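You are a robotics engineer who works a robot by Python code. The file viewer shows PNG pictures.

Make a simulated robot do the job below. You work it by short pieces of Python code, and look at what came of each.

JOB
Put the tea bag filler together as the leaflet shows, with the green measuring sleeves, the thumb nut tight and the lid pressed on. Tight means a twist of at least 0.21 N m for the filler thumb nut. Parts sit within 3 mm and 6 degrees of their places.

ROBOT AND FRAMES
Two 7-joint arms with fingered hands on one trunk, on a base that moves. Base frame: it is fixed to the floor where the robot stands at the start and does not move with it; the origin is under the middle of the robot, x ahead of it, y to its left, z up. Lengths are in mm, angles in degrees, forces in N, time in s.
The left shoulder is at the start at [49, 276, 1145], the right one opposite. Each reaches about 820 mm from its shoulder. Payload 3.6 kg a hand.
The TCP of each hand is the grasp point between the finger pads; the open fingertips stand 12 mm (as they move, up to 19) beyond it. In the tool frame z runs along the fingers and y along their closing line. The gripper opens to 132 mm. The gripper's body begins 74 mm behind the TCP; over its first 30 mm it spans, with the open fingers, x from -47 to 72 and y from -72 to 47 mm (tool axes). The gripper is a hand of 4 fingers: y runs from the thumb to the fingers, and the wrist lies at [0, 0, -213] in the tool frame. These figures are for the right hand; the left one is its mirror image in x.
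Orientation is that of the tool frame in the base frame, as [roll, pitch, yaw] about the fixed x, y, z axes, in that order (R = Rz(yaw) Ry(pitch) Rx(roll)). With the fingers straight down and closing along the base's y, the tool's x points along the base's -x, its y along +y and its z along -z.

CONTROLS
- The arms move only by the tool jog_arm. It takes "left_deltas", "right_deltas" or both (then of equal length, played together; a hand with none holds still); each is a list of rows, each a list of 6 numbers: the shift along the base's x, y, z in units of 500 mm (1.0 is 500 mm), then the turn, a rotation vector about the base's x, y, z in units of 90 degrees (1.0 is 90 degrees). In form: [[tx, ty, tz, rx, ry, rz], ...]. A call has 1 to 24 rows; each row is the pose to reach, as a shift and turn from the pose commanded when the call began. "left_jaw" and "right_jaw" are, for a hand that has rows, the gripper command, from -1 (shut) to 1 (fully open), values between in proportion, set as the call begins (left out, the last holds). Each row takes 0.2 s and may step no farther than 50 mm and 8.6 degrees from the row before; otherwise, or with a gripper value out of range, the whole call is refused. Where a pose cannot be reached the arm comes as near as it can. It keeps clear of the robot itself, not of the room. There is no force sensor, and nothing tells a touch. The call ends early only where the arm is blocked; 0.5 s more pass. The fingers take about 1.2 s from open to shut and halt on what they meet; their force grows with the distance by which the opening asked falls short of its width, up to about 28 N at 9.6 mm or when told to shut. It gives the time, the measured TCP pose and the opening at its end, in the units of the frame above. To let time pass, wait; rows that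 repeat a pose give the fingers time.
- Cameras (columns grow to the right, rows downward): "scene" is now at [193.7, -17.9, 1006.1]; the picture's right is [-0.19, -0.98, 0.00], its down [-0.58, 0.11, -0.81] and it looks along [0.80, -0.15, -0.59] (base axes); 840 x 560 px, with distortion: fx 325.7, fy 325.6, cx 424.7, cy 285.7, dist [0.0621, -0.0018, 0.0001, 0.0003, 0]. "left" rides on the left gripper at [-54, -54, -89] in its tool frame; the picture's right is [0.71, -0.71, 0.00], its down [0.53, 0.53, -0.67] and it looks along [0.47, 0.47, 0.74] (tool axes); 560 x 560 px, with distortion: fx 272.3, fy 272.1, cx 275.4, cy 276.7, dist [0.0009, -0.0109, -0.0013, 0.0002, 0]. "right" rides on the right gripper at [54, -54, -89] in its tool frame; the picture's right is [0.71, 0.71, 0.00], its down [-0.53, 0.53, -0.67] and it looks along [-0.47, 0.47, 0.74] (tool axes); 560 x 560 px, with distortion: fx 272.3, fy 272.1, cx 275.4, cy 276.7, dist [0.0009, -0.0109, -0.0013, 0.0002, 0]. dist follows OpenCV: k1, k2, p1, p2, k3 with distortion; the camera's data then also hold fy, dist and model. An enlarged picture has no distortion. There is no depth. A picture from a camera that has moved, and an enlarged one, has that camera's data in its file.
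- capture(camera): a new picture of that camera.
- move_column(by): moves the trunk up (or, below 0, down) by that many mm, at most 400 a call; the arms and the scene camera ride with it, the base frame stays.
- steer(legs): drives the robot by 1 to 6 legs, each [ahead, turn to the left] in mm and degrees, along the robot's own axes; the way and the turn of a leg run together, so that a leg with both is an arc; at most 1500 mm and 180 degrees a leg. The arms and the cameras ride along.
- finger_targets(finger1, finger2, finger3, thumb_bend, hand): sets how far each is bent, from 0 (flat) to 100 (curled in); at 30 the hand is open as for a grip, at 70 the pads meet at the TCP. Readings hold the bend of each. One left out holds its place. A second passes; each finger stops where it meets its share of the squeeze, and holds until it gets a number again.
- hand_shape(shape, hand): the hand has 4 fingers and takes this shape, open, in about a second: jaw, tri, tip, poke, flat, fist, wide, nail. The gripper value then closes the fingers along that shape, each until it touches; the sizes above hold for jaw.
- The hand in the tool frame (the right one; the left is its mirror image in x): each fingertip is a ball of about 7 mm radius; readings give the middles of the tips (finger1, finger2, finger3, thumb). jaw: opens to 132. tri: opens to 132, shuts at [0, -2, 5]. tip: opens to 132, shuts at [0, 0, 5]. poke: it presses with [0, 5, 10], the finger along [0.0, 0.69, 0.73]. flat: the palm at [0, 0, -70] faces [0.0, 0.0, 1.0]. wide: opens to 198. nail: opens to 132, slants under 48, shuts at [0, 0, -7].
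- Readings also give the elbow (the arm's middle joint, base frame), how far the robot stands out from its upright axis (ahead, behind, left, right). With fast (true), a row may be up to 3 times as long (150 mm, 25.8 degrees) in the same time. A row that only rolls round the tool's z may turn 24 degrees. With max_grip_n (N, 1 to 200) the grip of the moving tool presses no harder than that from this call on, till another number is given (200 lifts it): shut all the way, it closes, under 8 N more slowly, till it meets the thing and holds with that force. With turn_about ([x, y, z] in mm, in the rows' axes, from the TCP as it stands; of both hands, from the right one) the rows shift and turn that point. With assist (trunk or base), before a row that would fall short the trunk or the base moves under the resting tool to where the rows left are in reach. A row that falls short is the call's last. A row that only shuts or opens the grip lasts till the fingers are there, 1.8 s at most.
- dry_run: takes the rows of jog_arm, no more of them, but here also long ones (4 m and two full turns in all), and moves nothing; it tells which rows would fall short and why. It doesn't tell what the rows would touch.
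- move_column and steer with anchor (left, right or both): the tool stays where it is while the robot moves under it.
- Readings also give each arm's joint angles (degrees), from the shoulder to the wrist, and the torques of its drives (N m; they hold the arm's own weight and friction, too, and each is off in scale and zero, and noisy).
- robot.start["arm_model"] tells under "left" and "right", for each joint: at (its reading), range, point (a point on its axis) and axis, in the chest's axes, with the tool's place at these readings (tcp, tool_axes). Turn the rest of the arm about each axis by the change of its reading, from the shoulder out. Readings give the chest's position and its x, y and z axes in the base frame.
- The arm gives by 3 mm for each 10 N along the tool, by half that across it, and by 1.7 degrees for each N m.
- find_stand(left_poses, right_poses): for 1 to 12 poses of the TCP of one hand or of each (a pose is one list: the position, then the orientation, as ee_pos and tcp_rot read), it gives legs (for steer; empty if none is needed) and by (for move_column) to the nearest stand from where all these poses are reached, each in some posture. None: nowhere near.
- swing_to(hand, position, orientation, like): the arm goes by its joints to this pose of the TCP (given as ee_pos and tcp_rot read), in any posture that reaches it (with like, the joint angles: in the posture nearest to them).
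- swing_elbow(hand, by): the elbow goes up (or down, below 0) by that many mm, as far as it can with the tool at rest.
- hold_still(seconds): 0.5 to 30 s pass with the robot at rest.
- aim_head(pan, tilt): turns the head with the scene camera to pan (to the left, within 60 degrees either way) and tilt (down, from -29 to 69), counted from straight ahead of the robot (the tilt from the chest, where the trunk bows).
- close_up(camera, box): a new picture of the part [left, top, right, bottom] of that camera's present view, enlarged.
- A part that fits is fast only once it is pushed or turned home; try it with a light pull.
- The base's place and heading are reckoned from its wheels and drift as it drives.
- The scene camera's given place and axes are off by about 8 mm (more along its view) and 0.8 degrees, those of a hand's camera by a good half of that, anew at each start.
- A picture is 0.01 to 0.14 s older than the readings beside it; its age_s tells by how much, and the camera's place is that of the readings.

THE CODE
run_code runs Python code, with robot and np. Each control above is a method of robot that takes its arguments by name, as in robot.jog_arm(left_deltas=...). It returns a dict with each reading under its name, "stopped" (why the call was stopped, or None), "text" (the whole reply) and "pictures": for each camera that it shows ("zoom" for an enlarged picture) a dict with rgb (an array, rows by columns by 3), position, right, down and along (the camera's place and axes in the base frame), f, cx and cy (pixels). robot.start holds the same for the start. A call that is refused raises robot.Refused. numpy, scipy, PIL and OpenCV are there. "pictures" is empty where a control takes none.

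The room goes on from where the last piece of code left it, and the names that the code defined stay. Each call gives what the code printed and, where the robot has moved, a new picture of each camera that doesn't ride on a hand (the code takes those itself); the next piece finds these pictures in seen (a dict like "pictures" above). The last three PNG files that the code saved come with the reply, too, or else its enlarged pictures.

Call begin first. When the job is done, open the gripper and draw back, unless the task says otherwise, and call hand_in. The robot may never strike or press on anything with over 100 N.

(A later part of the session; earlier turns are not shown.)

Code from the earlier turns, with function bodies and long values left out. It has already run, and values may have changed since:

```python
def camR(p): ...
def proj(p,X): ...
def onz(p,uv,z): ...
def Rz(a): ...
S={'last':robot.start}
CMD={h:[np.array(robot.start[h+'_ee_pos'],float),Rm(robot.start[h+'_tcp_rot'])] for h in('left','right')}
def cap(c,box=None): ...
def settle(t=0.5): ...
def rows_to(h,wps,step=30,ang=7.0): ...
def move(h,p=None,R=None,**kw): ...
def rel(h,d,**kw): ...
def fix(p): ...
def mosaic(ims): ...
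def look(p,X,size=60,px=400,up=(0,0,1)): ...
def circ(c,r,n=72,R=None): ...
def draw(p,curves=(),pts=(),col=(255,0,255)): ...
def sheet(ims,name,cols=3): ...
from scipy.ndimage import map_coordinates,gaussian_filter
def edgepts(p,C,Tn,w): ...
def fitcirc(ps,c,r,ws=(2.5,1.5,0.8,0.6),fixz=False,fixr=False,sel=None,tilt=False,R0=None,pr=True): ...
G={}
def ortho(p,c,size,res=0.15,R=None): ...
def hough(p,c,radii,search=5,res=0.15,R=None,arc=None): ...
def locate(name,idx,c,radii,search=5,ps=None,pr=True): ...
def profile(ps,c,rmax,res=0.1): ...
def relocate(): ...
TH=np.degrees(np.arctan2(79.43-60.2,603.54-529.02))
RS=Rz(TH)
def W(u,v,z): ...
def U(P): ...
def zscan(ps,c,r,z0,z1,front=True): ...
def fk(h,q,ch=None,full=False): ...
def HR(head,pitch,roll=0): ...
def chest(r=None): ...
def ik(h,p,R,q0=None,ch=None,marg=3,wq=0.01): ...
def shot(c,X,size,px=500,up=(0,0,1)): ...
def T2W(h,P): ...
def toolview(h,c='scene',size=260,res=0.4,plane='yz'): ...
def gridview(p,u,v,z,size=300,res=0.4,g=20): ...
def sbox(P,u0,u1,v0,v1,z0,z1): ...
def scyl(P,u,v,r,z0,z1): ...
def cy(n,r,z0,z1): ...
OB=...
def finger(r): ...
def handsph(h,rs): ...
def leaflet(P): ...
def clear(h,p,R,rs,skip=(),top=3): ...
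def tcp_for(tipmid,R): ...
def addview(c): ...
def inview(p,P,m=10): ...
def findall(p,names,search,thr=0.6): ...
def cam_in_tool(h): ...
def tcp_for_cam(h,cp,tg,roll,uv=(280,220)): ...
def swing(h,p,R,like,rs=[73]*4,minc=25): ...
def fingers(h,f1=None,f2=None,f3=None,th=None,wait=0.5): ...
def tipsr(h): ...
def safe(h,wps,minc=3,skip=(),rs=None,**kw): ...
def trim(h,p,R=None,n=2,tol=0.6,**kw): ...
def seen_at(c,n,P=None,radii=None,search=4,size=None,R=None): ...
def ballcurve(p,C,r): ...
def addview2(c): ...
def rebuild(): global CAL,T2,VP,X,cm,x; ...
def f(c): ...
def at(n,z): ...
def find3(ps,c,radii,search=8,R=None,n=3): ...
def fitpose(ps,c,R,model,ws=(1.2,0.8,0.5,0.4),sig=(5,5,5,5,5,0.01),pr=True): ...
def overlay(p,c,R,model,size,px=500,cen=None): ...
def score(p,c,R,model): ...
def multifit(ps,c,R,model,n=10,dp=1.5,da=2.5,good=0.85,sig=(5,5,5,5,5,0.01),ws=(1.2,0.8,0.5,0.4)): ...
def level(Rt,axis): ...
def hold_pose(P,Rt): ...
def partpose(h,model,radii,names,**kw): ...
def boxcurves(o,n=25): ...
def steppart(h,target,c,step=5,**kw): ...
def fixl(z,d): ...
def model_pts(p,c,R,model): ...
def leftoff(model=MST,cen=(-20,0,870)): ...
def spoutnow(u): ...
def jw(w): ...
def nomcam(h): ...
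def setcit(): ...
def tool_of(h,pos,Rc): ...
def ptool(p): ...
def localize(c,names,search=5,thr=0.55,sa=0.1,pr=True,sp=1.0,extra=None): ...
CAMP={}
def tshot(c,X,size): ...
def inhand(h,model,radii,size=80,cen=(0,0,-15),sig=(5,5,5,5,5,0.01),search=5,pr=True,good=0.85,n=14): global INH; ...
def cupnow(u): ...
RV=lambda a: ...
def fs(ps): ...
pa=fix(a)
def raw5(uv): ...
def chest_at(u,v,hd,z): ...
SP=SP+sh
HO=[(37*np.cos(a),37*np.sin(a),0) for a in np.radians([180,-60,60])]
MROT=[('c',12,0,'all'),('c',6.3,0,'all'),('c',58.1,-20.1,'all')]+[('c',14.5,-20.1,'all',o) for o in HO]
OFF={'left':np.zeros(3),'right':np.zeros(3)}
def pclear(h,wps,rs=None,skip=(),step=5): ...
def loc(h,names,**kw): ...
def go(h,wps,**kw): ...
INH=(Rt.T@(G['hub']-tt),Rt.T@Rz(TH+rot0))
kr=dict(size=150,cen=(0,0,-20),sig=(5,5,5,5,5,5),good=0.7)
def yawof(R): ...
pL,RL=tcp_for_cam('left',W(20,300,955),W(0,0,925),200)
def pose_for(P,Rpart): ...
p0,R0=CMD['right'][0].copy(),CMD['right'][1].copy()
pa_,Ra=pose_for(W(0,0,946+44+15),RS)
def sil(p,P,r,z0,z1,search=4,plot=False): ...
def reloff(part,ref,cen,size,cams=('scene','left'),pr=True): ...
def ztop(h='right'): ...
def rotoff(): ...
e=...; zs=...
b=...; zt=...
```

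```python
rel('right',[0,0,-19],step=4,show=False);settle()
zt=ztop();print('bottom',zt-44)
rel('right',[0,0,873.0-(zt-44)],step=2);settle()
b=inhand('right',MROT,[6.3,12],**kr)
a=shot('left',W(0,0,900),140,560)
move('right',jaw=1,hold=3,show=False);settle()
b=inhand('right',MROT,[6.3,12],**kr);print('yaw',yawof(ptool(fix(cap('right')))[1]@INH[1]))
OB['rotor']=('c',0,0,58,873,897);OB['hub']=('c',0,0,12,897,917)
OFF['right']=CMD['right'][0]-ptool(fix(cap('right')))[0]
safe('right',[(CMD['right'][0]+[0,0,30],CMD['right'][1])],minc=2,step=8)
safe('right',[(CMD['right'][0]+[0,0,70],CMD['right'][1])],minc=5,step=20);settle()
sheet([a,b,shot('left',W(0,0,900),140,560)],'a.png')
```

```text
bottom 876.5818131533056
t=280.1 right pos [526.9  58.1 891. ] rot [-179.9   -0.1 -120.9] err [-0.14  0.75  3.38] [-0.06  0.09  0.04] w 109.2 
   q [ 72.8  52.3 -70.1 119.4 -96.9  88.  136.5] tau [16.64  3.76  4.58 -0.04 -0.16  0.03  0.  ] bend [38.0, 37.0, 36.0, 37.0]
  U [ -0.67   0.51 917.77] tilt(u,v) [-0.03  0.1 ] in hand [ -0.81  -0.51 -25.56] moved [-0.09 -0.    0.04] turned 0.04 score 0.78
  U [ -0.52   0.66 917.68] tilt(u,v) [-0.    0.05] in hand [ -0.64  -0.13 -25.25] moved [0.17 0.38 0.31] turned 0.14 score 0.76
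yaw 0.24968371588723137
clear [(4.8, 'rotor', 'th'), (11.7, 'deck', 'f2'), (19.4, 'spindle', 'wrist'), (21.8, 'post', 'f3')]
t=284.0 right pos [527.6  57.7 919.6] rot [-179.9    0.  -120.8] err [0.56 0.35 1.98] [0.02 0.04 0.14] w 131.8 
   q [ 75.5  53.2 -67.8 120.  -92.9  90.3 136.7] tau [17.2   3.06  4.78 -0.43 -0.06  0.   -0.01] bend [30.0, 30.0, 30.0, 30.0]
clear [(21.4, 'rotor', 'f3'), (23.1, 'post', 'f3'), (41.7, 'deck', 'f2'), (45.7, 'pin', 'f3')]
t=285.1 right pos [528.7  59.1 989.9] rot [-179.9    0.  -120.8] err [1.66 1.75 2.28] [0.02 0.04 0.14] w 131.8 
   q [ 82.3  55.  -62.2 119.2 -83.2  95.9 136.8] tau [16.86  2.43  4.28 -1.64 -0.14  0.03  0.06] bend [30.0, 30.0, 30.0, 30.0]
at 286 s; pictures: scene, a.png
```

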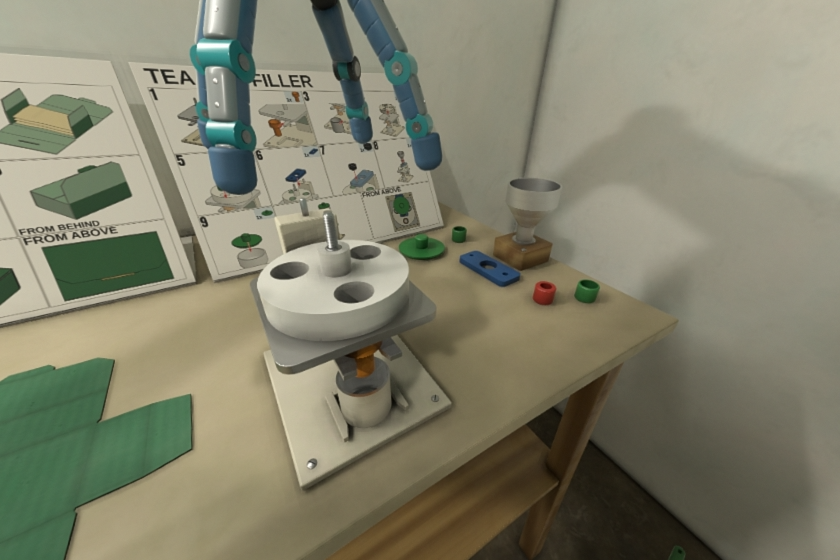

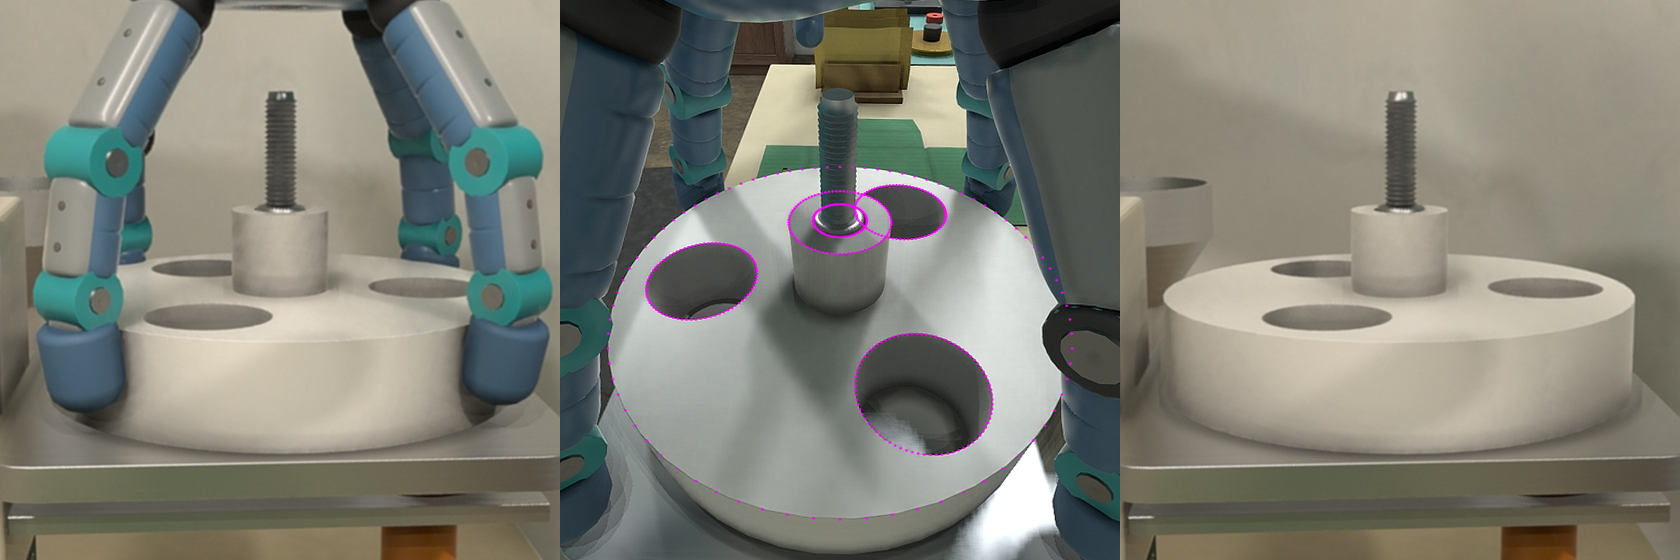

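```python
for uv in[(600,228),(680,370),(760,515)]: print('wall',U(onz(pa,uv,0)))
yr=0.25
def setrotor(cu,cv,yr):
    G['hub']=W(cu,cv,917.1);G['rotor']=W(cu,cv,897)
    for n,a in zip(('rh1','rh2','rh3'),(180,-60,60)): G[n]=W(cu+37.05*np.cos(np.radians(a+yr)),cv+37.05*np.sin(np.radians(a+yr)),897)
setrotor(0,0,yr)
G['spindle']=W(0,0,946.2);G['pin']=W(77,0,934.4)
tt,Rt=loc('right',['rh1','rh2','rh3','rotor','spindle','pin','hub'])
localize('scene',['rh1','rh2','rh3','rotor','spindle','pin','g1','g3','bridge','b1','b2','red','lid'])
z=tshot('scene',W(0,0,900),140);sc,c,R=multifit([z],G['hub'],Rz(TH),MROT,sig=(2,2,0.05,.01,.01,3),good=0.7,dp=0.3,da=0.5);print(sc,U(c),yawof(R))
def armclear(h,wps,step=40):
    q=np.array(S['last'][h+'_joint angles']);ch=chest();best={};qs=[]
    for p,R in rows_to(h,wps,step,20):
        q,e=ik(h,p,R,q,ch);pts=fk(h,q,ch,True)[2];P=np.array([pts[5]+(pts[3]-pts[5])*t for t in np.linspace(0,1,8)]);P=(P-SP)@RS;qs.append(q)
        for k,o in OB.items():
            d=((sbox if o[0]=='b' else scyl)(P,*o[1:])-60).min();best[k]=min(best.get(k,1e9),round(float(d)))
    print('arm',sorted((v,k) for k,v in best.items())[:3],'q end',q.round(),'elbow',P[-1].round())
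for n,a in[('g1',45),('g2',45),('g3',45),('g3',15),('g3',75)]:
    R=RV(TH+a);print(n,a,clear('right',tcp_for(at(n,780),R),R,[32]*4,(n,)));armclear('right',[(at(n,990),R),(tcp_for(at(n,780),R),R)])
```

```text
wall [ 148.05 -754.69    1.1 ]
wall [-377.2  -757.48    1.1 ]
wall [-736.13 -744.62    1.1 ]
loc right [ 0.61 -1.02 -1.24  0.02  0.14 -0.06] sd [0.36 0.3  0.31] {'rh1': 0.02, 'rh2': 0.3, 'rh3': 0.15, 'spindle': 0.38, 'pin': 0.24, 'hub': 0.16}
loc scene [ 0.03  0.07 -0.17 -0.05 -0.04 -0.02] sd [0.34 0.19 0.23] {'rh1': 0.05, 'rh2': 0.15, 'rh3': 0.05, 'rotor': 0.12, 'spindle': 0.08, 'pin': 0.25, 'g1': 0.18, 'g3': 0.11, 'bridge': 0.06, 'b1': 0.05, 'b2': 0.11, 'red': 0.21, 'lid': 0.21}
0.8229166666666666 [ -0.21   0.06 917.43] 0.2808106061906148
g1 45 [(6.8, 'red', 'f3'), (11.4, 'table', 'f1'), (47.0, 'bridge', 'f3')]
arm [(87, 'hopper'), (138, 'hopper2'), (153, 'g1')] q end [ 44. 100. -79. 116. -97.  51.  85.] elbow [-210. -462. 1182.]
g2 45 [(11.4, 'table', 'f1'), (29.5, 'nut', 'th'), (35.0, 'post', 'f2')]
arm [(54, 'post'), (55, 'pin'), (89, 'rotor')] q end [  67.   43.  -73.   74. -101.   78.   99.] elbow [ -19. -254. 1065.]
g3 45 [(11.4, 'table', 'f1'), (19.3, 'lid', 'f2'), (30.6, 'bridge', 'f2')]
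arm [(69, 'hopper'), (125, 'hopper2'), (153, 'g3')] q end [ 61.  56. -66.  44. -92.  75.  55.] elbow [ -48. -324. 1073.]
g3 15 [(9.9, 'lid', 'f2'), (11.4, 'table', 'f1'), (16.2, 'hopper', 'cam')]
arm [(69, 'hopper'), (125, 'hopper2'), (153, 'g3')] q end [ 61.  56. -67.  44. -92.  75.  85.] elbow [ -48. -324. 1074.]
g3 75 [(10.6, 'lid', 'f3'), (11.4, 'table', 'f1'), (22.4, 'bridge', 'f2')]
arm [(69, 'hopper'), (125, 'hopper2'), (153, 'g3')] q end [ 61.  56. -66.  44. -93.  75.  25.] elbow [ -48. -324. 1072.]
at 286 s; pictures: 1647_zoom.png, 1649_zoom.png, 1651_zoom.png
```

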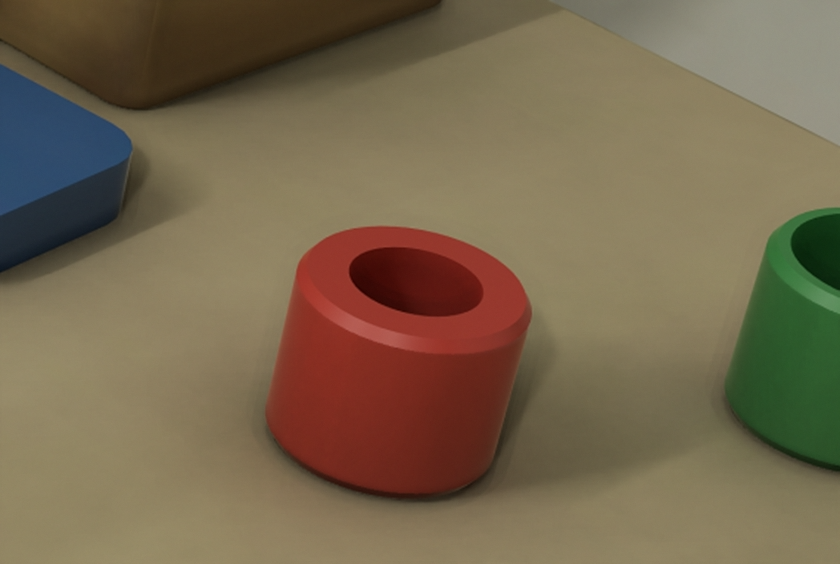

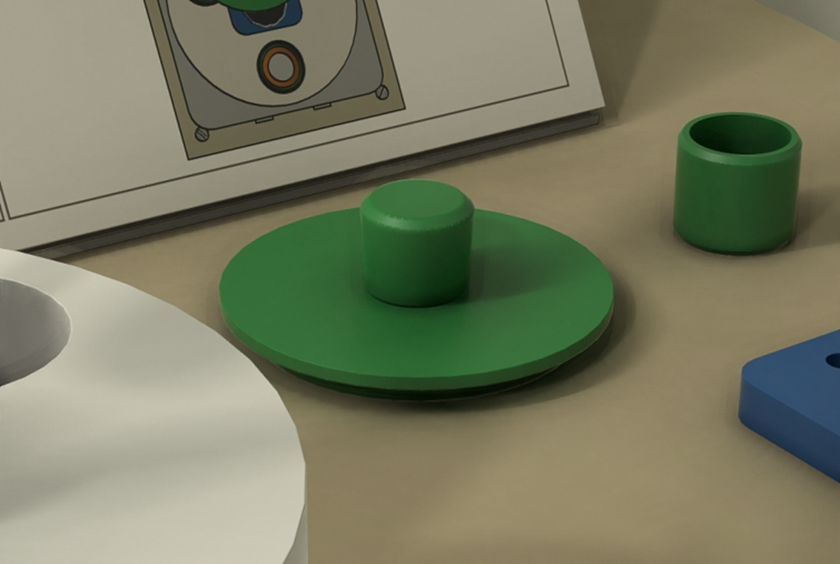

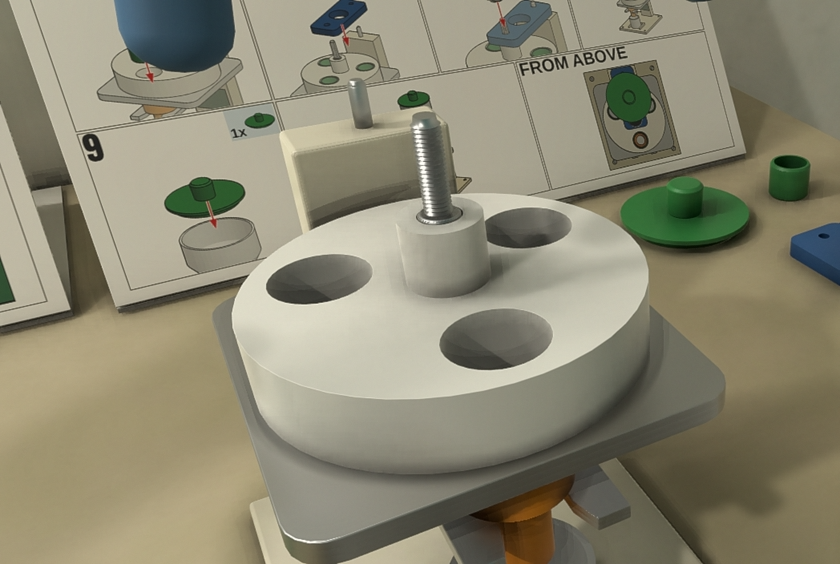

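```python
def setrotor(cu,cv,yr,dz=0.35):
    G['hub']=W(cu,cv,917.1+dz);G['rotor']=W(cu,cv,897+dz)
    for n,a in zip(('rh1','rh2','rh3'),(180,-60,60)): G[n]=W(cu+37.05*np.cos(np.radians(a+yr)),cv+37.05*np.sin(np.radians(a+yr)),897+dz)
setrotor(-0.2,0.05,0.28)
MSL=[('c',11.35,0,'all'),('c',13,0,'all'),('s',14,-21,-3)]
ks=dict(size=60,cen=(0,0,-10),good=0.75)
def toolnow(h='right'):
    tp,Rt=ptool(fix(cap(h)));return tp,Rt
def setinh(P,Rp=np.eye(3),h='right'):
    global INH
    tp,Rt=toolnow(h);INH=(Rt.T@(np.array(P)-tp),Rt.T@Rp);return tp,Rt
def travel(P,R,zsafe=1000,h='right',skip=(),minc=5,**kw):
    p0,R0=CMD[h];zs=max(zsafe,P[2])
    wps=[]
    if p0[2]<zs-1: wps.append((np.r_[p0[:2],zs],R0))
    wps+=[(np.r_[P[:2],zs],R),(np.array(P),R)]
    return safe(h,wps,minc=minc,skip=skip,**kw)
def approach(n,model,radii,yaw,ztool,wopen,kw,Rp=np.eye(3),hover=30,skip=(),zsafe=1000,minc=2):
    R=RV(TH+yaw);P=G[n]+[0,0,ztool]
    move('right',jaw=jw(wopen),max_grip_n=28,show=False);OFF['right']=np.zeros(3)
    travel(P+[0,0,hover],R,zsafe=zsafe,step=30);settle()
    for hv in(8,0):
        tp,Rt=setinh(G[n],Rp);im=inhand('right',model,radii,**kw)
        d=Rt@(INH[0]-[0,0,ztool+hv]);OFF['right']=CMD['right'][0]-(G[n]-Rt@INH[0])
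        safe('right',[(CMD['right'][0]+d,R)],minc=minc,skip=skip,step=8,show=False);settle()
    tp,Rt=setinh(G[n],Rp);im=inhand('right',model,radii,**kw);print('tips',S['last']['right_fingertips'])
    return im
a=approach('g1',MSL,[11.35,13],18,-0.5,44,ks)
sheet([a,cap('right')],'a.png')
```

```text
clear [(19.6, 'g1', 'f2'), (33.2, 'red', 'f3'), (38.4, 'spindle', 'f3'), (40.8, 'table', 'th')]
t=292.4 right pos [ 593.6 -280.4  815.9] rot [ 179.9   -0.3 -147.2] err [ 1.29 -1.94  2.65] [-0.08  0.31  0.33] w 44.4 
   q [ 41.8 103.4 -72.2 117.7 -91.8  54.5 108.7] tau [ 7.28  7.45  3.26 -0.81 -0.13 -0.1   0.06] bend [57.0, 57.0, 57.0, 56.0]
  U [ -21.83 -342.    784.92] tilt(u,v) [-0.47 -0.6 ] in hand [-0.31  2.36 32.84] moved [-0.22  0.65 -0.07] turned 0.77 score 0.93
clear [(6.5, 'g1', 'f1'), (18.8, 'table', 'th'), (23.2, 'red', 'f2'), (44.5, 'hopper', 'f3')]
  U [ -22.81 -342.85  785.7 ] tilt(u,v) [-0.34 -0.28] in hand [-0.24 -2.16  6.67] moved [ 0.98  0.16 -0.85] turned 0.44 score 0.94
clear [(6.3, 'g1', 'f1'), (10.8, 'table', 'th'), (21.9, 'red', 'f3'), (46.9, 'hopper', 'f3')]
  U [ -21.87 -342.03  785.38] tilt(u,v) [ 0.14 -0.37] in hand [ 0.52 -0.17 -1.08] moved [-0.17  0.64 -0.52] turned 0.4 score 0.96
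tips [[27.8, 0.6, 4.6], [0.2, 28.3, 5.7], [-28.2, 0.0, 4.5], [0.7, -29.6, 5.4]]
at 296 s; pictures: scene, a.png
```

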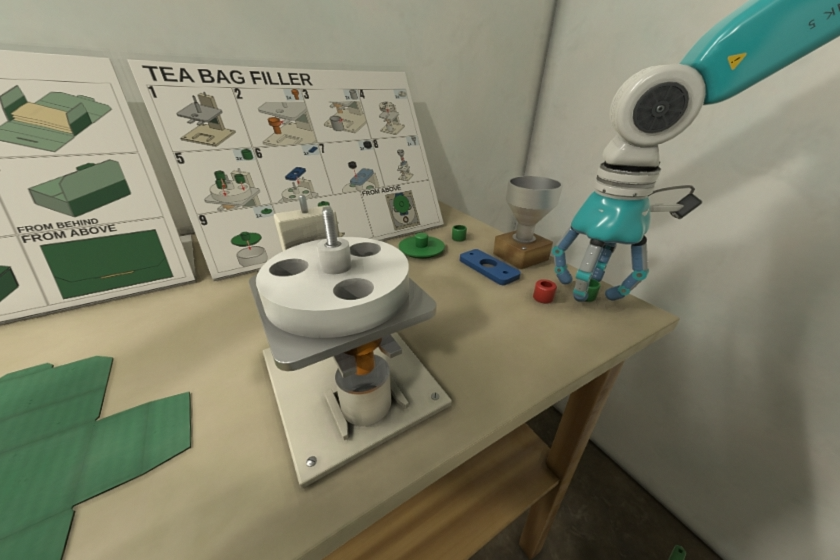

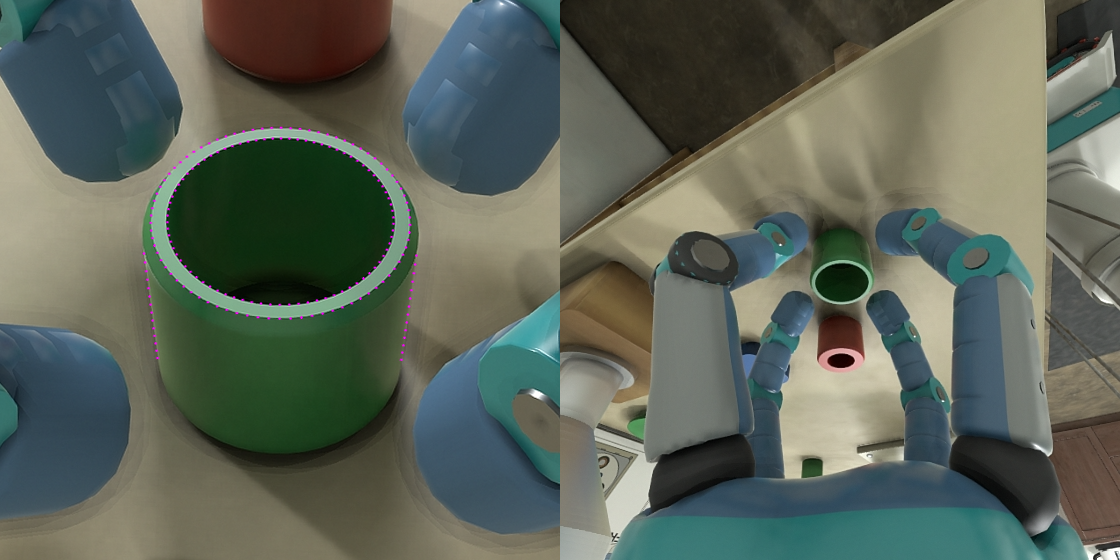

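```python
move('right',jaw=-1,max_grip_n=12,hold=4,show=False);settle();print(S['last']['right_fingertips'],S['last']['right_width'])
a=inhand('right',MSL,[11.35,13],**ks)
rel('right',[0,0,10],step=5,show=False);settle(1)
b=inhand('right',MSL,[11.35,13],**ks)
sheet([a,b],'a.png')
```

```text
[[18.3, -0.1, 5.4], [-0.5, 17.0, 5.4], [-16.7, 0.2, 4.4], [0.5, -18.4, 5.7]] 23.0
  U [ -21.98 -342.97  786.55] tilt(u,v) [-0.54 -0.28] in hand [ 1.01 -0.97 -2.14] moved [ 0.5  -0.8  -1.06] turned 0.68 score 0.85
  U [ -21.97 -342.07  795.85] tilt(u,v) [-0.62 -0.22] in hand [ 1.05 -1.01 -2.19] moved [ 0.03 -0.04 -0.06] turned 0.06 score 0.85
at 300 s; pictures: scene, a.png
```

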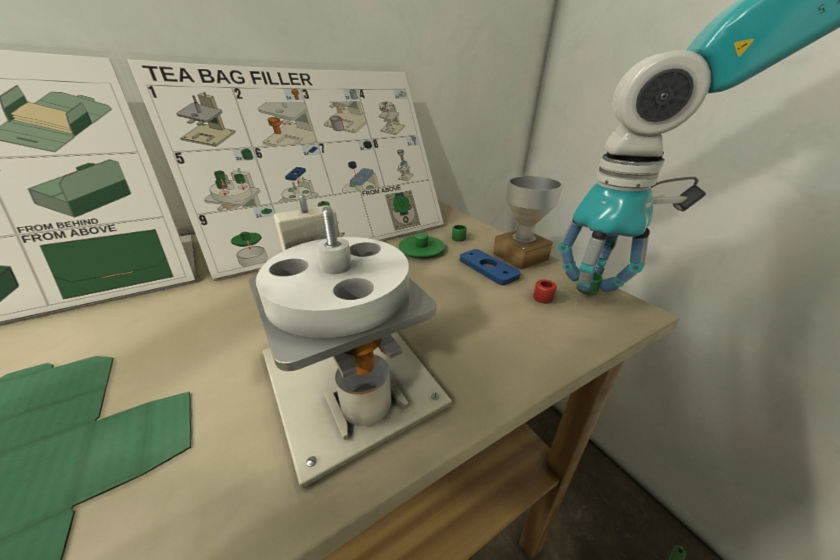

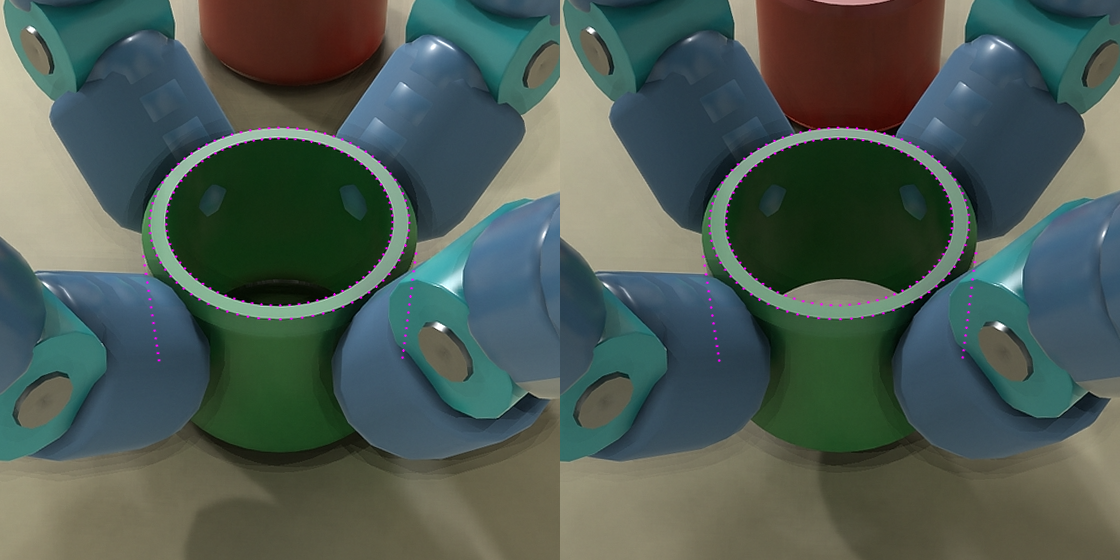

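```python
OB.pop('g1')
def rotor_in_cam():
    z=shot('right',W(0,0,897),150)['src'];z=fixl(z,-0*OFF['right'])
    sc,c,R=multifit([z],G['hub'],Rz(TH+0.28),MROT,sig=(3,3,3,.3,.3,1),good=0.6,dp=0.8,da=0.2,n=8)
    return sc,c,R,z
def sleeve_err(pk,pr=True,side=True):
    im=inhand('right',MSL,[11.35,13],pr=pr,**ks)
    tt,Rt=loc('right',['rh1','rh2','rh3','hub','spindle','pin'],pr=pr,search=3,thr=0.5)
    c=tt+Rt@INH[0];bot=c-[0,0,24];e=bot-G[pk]
    print('  hand cam: bottom - pocket (u,v,z)',RS.T@e)
    zs=[]
    if side:
        zb=U(bot)[2]
        e2,zs=reloff((G[pk],14,max(zb+1.5,898.5),zb+8),(G['hub'],12,903,915),(G[pk]+G['hub'])/2,100,pr=pr)
    return e,im,zs
def over(pk,yaw):
    R=RV(TH+yaw);P=G[pk]+[0,0,24+7]-R@INH[0];OFF['right']=np.array([0,0,-2.0])
    travel(P+OFF['right'],R,zsafe=985,step=25,minc=3);settle()
over('rh1',45)
e,im,zs=sleeve_err('rh1')
sheet([cap('right')]+[look(z,G['rh1']+[0,0,10],80,560) for z in zs],'a.png')
```

```text
clear [(7.5, 'hub', 'th'), (10.9, 'spindle', 'th'), (16.7, 'rotor', 'f1'), (25.3, 'table', 'f1')]
t=305.8 right pos [491.9  49.7 923.8] rot [ 179.9    0.  -120.4] err [ 0.45 -1.1   0.74] [0.05 0.09 0.13] w 23.1 
   q [ 75.4  53.  -66.9 127.3 -92.5  91.3 143.8] tau [16.9   2.81  4.17 -0.27 -0.09  0.02  0.07] bend [64.0, 64.0, 64.0, 63.0]
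  U [-37.66   2.25 927.41] tilt(u,v) [0.41 0.47] in hand [ 0.52 -1.02 -2.3 ] moved [-0.52 -0.02 -0.1 ] turned 1.51 score 0.83
loc right [ 0.4  -0.7  -0.2  -0.02 -0.01 -0.01] sd [0.39 0.5  0.88] {'rh2': 0.01}
  hand cam: bottom - pocket (u,v,z) [-0.18  1.57  5.84]
   scene: part -1.92 (0.49,0) ref 1.58 (0.35,0)
   left: part 0.50 (0.92,0) ref -0.44 (0.83,0)
   offset (u,v) [-0.23  3.74]
at 306 s; pictures: scene, a.png
```

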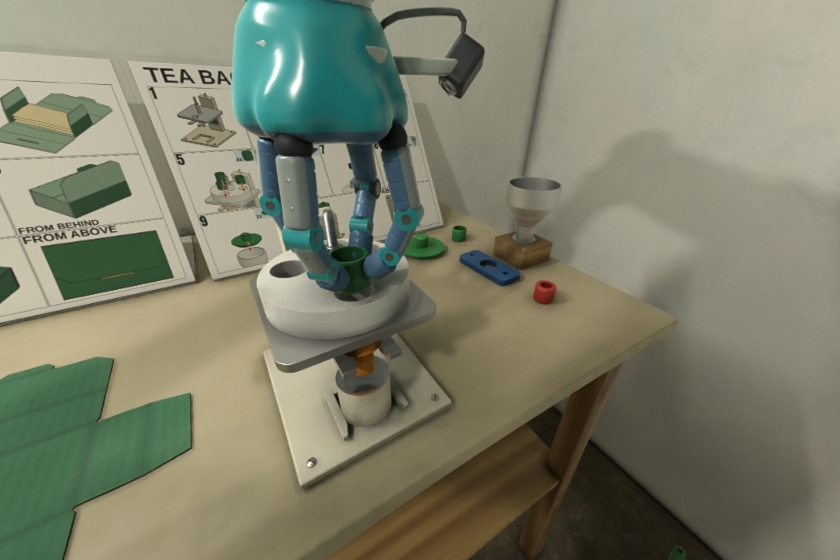

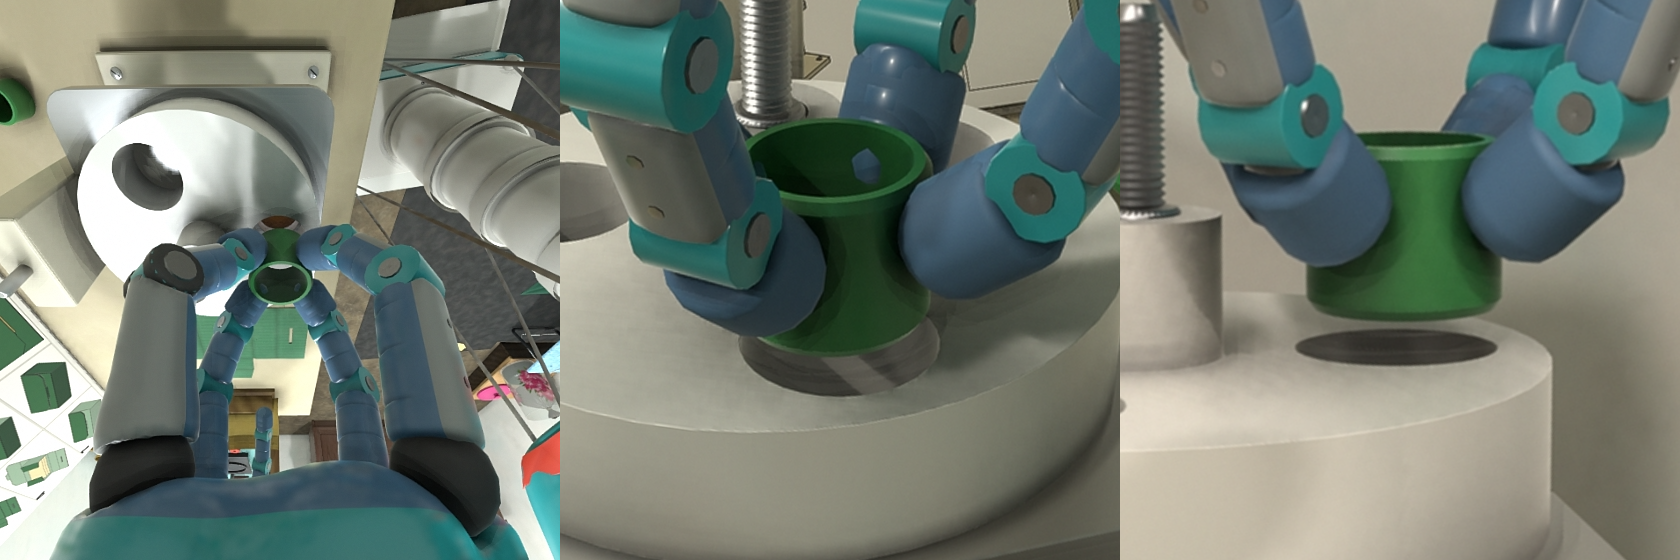

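```python
MROT2=[('c',58.1,-20.1,'all'),('c',58.1,-20.1,'all'),('s',12,-17,-3),('s',58.1,-42,-23)]+[('c',14.5,-20.1,'all',o) for o in HO]
DC={}
def reg_rotor(c,pr=True,size=150,model=None):
    z=shot(c,W(0,0,900),size)['src'];Rr=Rz(TH+YR[0]);best=None
    starts=[G['hub']]
    if c in DC: starts.insert(0,G['hub']-DC[c])
    for n in('rh1','rh2','rh3'):
        if inview(z,G[n]):
            Q,s=hough(z,G[n],[14.5],4)
            if s>0.55: starts.append(G['hub']+Q-G[n])
    for c0 in starts:
        b=multifit([z],c0,Rr,model or MROT2,sig=(1.5,1.5,1.5,.1,.1,.15),good=0.9,dp=0.6,da=0,n=3)
        if best is None or b[0]>best[0]: best=b
    sc,cc,R=best;dR=Rr@R.T;DC[c]=G['hub']-cc
    pos=G['hub']+dR@(z['position']-cc);CAMP[c]=(pos,dR@camR(z))
    if pr: print('   reg',c,round(sc,2),RS.T@(pos-z['position']))
    return sc
YR=[0.28]
MSL3={'right':MSL,'scene':[('c',11.35,0,'all'),('c',13,0,'all'),('c',14,-23,'near'),('s',14,-22,-17)],'left':[('c',14,-1,'near'),('c',13,-24,'near'),('s',14,-22,-17)]}
def sleeve_err(pk,pr=True):
    im=inhand('right',MSL,[11.35,13],pr=pr,**ks)
    for c in('right','scene','left'): reg_rotor(c,pr)
    tt,Rt=tool_of('right',*CAMP['right']);OFF['right']=CMD['right'][0]-tt
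    c0=tt+Rt@INH[0];zs=[tshot(c,c0-[0,0,12],70) for c in('right','scene','left')]
    sc,c,R=multifit(zs,c0,np.eye(3),MSL3,sig=(2,2,2,.7,.7,.01),good=0.7,dp=0.5,da=0.3,n=5)
    e=c-24*R[:,2]-G[pk]
    print('  hand cam only',RS.T@(c0-[0,0,24]-G[pk]),' all three',RS.T@e,'tilt',np.degrees((RS.T@R[:,2])[:2]),round(sc,2))
    return e,[draw(q:=look(z,c-[0,0,15],60,500),[c+model_pts(q,c,R,MSL3[z['cam']])[0]@R.T,circ(G[pk],14.5)]) for z in zs]
e,ims=sleeve_err('rh1')
rel('right',-e*[1,1,0]+[0,0,2.0-e[2]],step=2,show=False);settle()
e,ims=sleeve_err('rh1')
sheet(ims,'a.png')
```

```text
U [-37.66   2.2  927.46] tilt(u,v) [0.41 0.52] in hand [ 0.55 -1.05 -2.34] moved [ 0.03 -0.03 -0.05] turned 0.05 score 0.84
   reg right 0.41 [-0.46 -1.2   0.64]
   reg scene 0.5 [ 0.37 -0.13  0.26]
   reg left 0.64 [-0.64  0.43  0.49]
  hand cam only [-0.73  1.16  6.77]  all three [-0.79  1.72  6.22] tilt [-0.07 -0.3 ] 0.55
  U [-36.    -1.18 924.11] tilt(u,v) [0.34 0.47] in hand [ 0.58 -1.06 -2.33] moved [ 0.03 -0.    0.01] turned 0.08 score 0.84
   reg right 0.4 [-0.8   0.17  0.86]
   reg scene 0.52 [ 0.41 -0.    0.43]
   reg left 0.56 [-0.83  0.39  0.58]
  hand cam only [ 0.44 -0.77  3.71]  all three [ 0.35 -0.13  3.01] tilt [ 0.01 -0.16] 0.51
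at 308 s; pictures: scene, a.png
```

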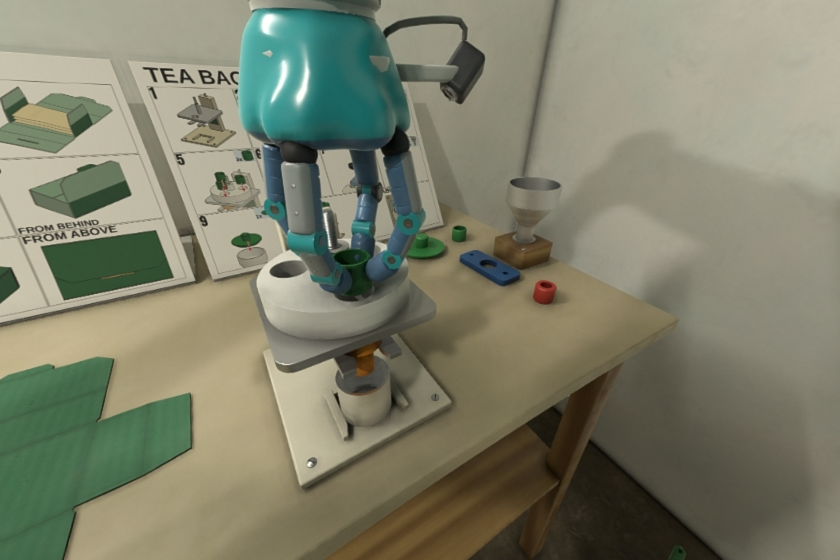

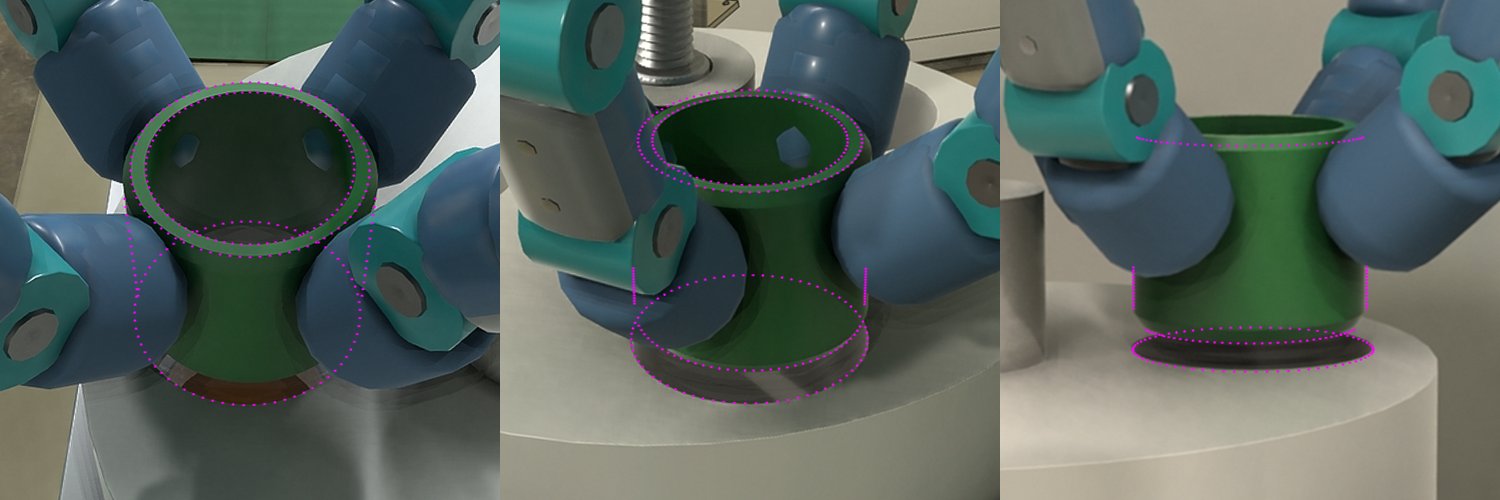

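```python
rel('right',-e*[1,1,0]+[0,0,-3-e[2]],step=2,show=False);settle()
e,ims=sleeve_err('rh1',pr=False)
if e[2]<-1.5:
    rel('right',[0,0,-8-e[2]],step=2);settle()
    e,ims=sleeve_err('rh1',pr=False)
sheet(ims,'a.png')
```

```text
hand cam only [ 0.41 -0.9  -2.08]  all three [ 0.27 -1.09 -1.92] tilt [0.39 0.07] 0.48
t=310.5 right pos [493.2  50.6 911.3] rot [ 179.9    0.  -120.4] err [0.93 1.24 4.56] [0.05 0.09 0.13] w 23.1 
   q [ 75.   53.2 -69.  127.1 -94.1  89.5 143.4] tau [15.23  3.11  3.87 -0.42 -0.24  0.03 -0.03] bend [64.0, 64.0, 64.0, 63.0]
  hand cam only [ 0.62 -0.94 -7.77]  all three [ 0.44 -0.38 -8.38] tilt [ 0.15 -0.19] 0.46
at 311 s; pictures: scene, a.png
```

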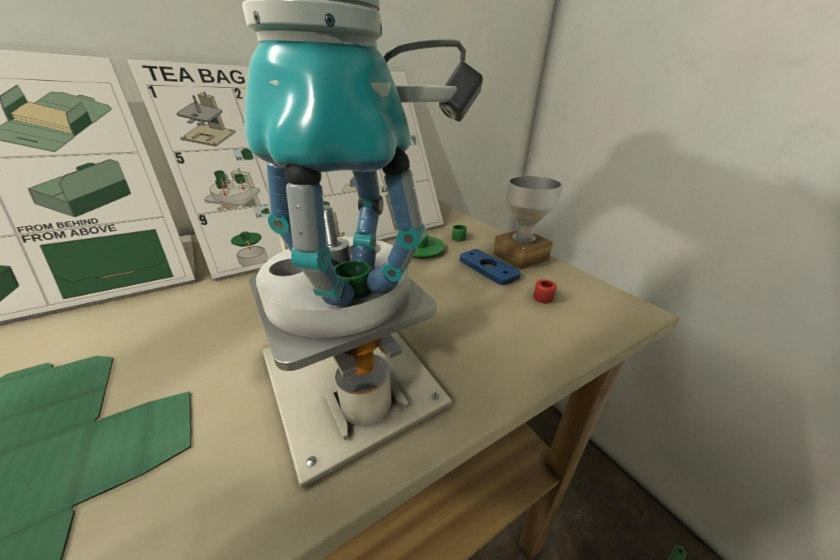

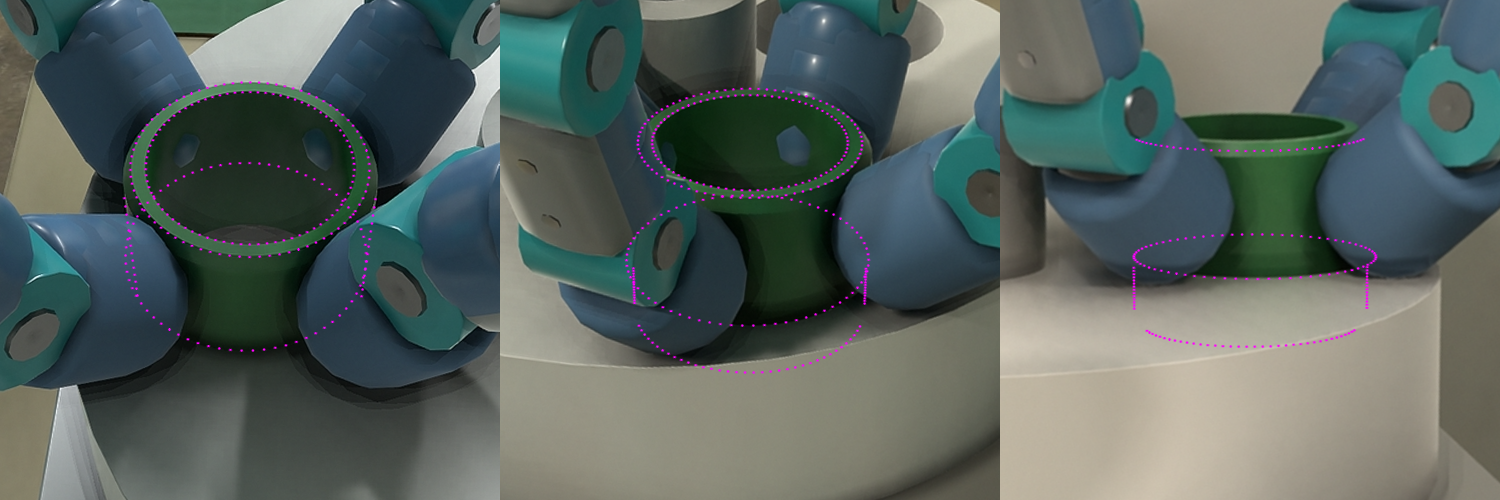

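```python
move('right',jaw=jw(36),hold=4,show=False);settle()
rel('right',[0,0,15],step=5,show=False);rel('right',[0,0,55],step=20,show=False);settle()
def rotor_check():
    localize('scene',['spindle','pin','g3','bridge','b1','b2','red','lid'],pr=False)
    z=tshot('scene',W(0,0,900),140);sc,c,R=multifit([z],G['hub'],Rz(TH+YR[0]),MROT2,sig=(1,1,0.05,.01,.01,3),good=0.75,dp=0.3,da=1.0);print('rotor',round(sc,2),U(c),'yaw',yawof(R))
    YR[0]=yawof(R);setrotor(U(c)[0],U(c)[1],YR[0]);return look(z,W(0,0,900),140,700)
a=rotor_check()
sheet([a,shot('left',W(0,0,900),140,700)],'a.png')
```

```text
rotor 0.91 [  0.04  -0.08 917.44] yaw 0.2540729315814563
at 316 s; pictures: scene, a.png
```

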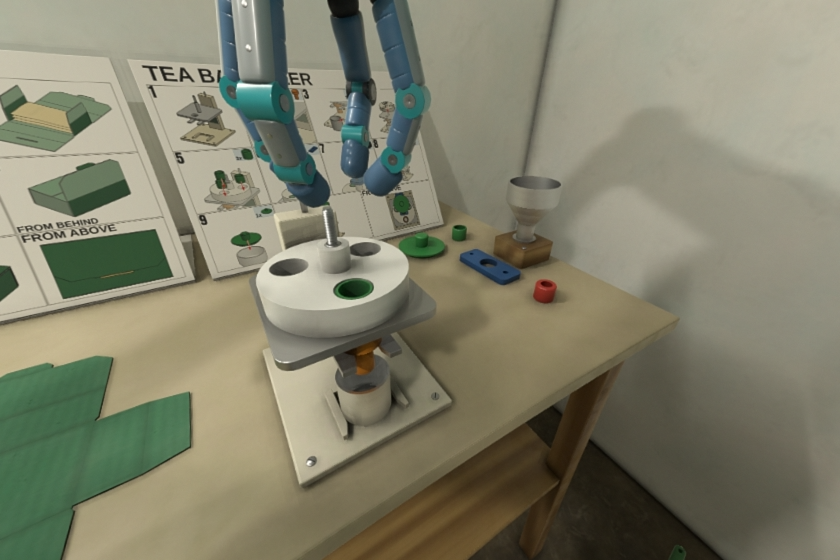

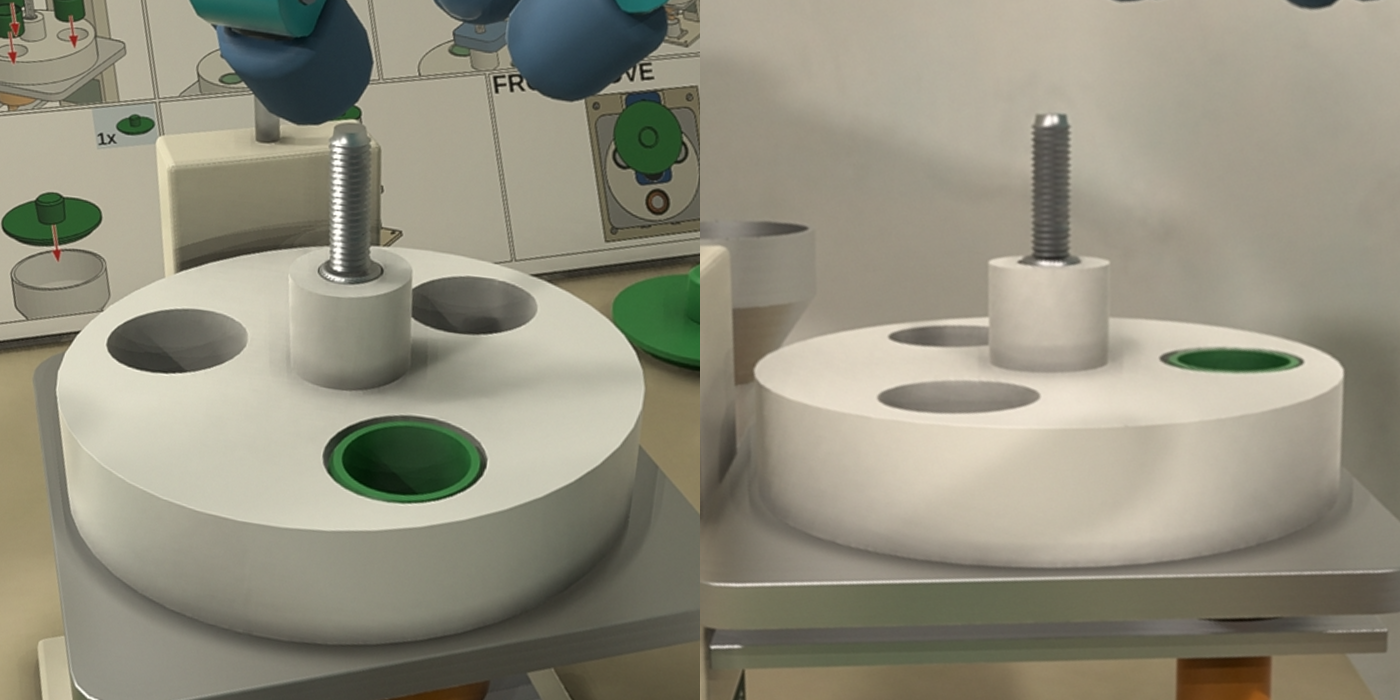

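```python
a=approach('g2',MSL,[11.35,13],60,-0.3,44,ks)
assert np.abs(INH[0][:2]).max()<1.6 and abs(INH[0][2]+0.3)<1.5
move('right',jaw=-1,max_grip_n=12,hold=4,show=False);settle();print(S['last']['right_fingertips'],S['last']['right_width'])
b=inhand('right',MSL,[11.35,13],**ks)
rel('right',[0,0,10],step=5,show=False);settle(1)
b=inhand('right',MSL,[11.35,13],**ks)
sheet([a,b,cap('right')],'a.png')
```

```text
clear [(20.3, 'g2', 'f3'), (27.5, 'post', 'f2'), (29.7, 'spindle', 'f3'), (37.6, 'pin', 'f2')]
t=319.8 right pos [700.7  58.8 816.1] rot [-179.9   -0.1 -105.4] err [ 0.75 -0.6   2.71] [-0.12 -0.07  0.13] w 43.2 
   q [ 69.1  44.6 -70.5  77.1 -99.8  81.2  85.3] tau [20.08  3.93  4.25  0.23 -0.21 -0.08  0.07] bend [57.0, 57.0, 57.0, 57.0]
  U [166.08 -43.05 785.88] tilt(u,v) [ 0.38 -0.28] in hand [-0.07  0.08 31.99] moved [ 0.9   0.34 -1.09] turned 0.47 score 0.86
clear [(7.5, 'g2', 'f3'), (18.9, 'table', 'th'), (27.4, 'post', 'f2'), (33.5, 'nut', 'th')]
  U [165.1  -42.47 785.48] tilt(u,v) [ 0.13 -0.17] in hand [0.49 0.11 7.16] moved [ 0.88  1.47 -0.69] turned 0.22 score 0.9
clear [(7.2, 'g2', 'f1'), (10.9, 'table', 'th'), (27.4, 'post', 'f2'), (29.5, 'nut', 'th')]
  U [165.46 -42.41 785.88] tilt(u,v) [ 0.2  -0.08] in hand [-0.82  0.33 -1.01] moved [ 0.65  1.19 -1.09] turned 0.21 score 0.89
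tips [[28.6, -0.1, 6.1], [-0.7, 29.0, 6.0], [-29.1, -0.3, 5.8], [0.1, -29.3, 6.1]]
[[17.3, 0.0, 4.1], [0.0, 16.8, 5.0], [-18.3, -0.7, 5.1], [0.2, -18.5, 3.7]] 24.1
  U [166.11 -44.07 787.29] tilt(u,v) [0.02 0.11] in hand [ 0.34 -0.96 -2.42] moved [ 1.16 -1.28 -1.41] turned 0.26 score 0.79
  U [166.59 -44.45 796.75] tilt(u,v) [-0.2   0.16] in hand [ 0.35 -0.96 -2.44] moved [ 0.01  0.   -0.02] turned 0.13 score 0.82
at 327 s; pictures: scene, a.png
```

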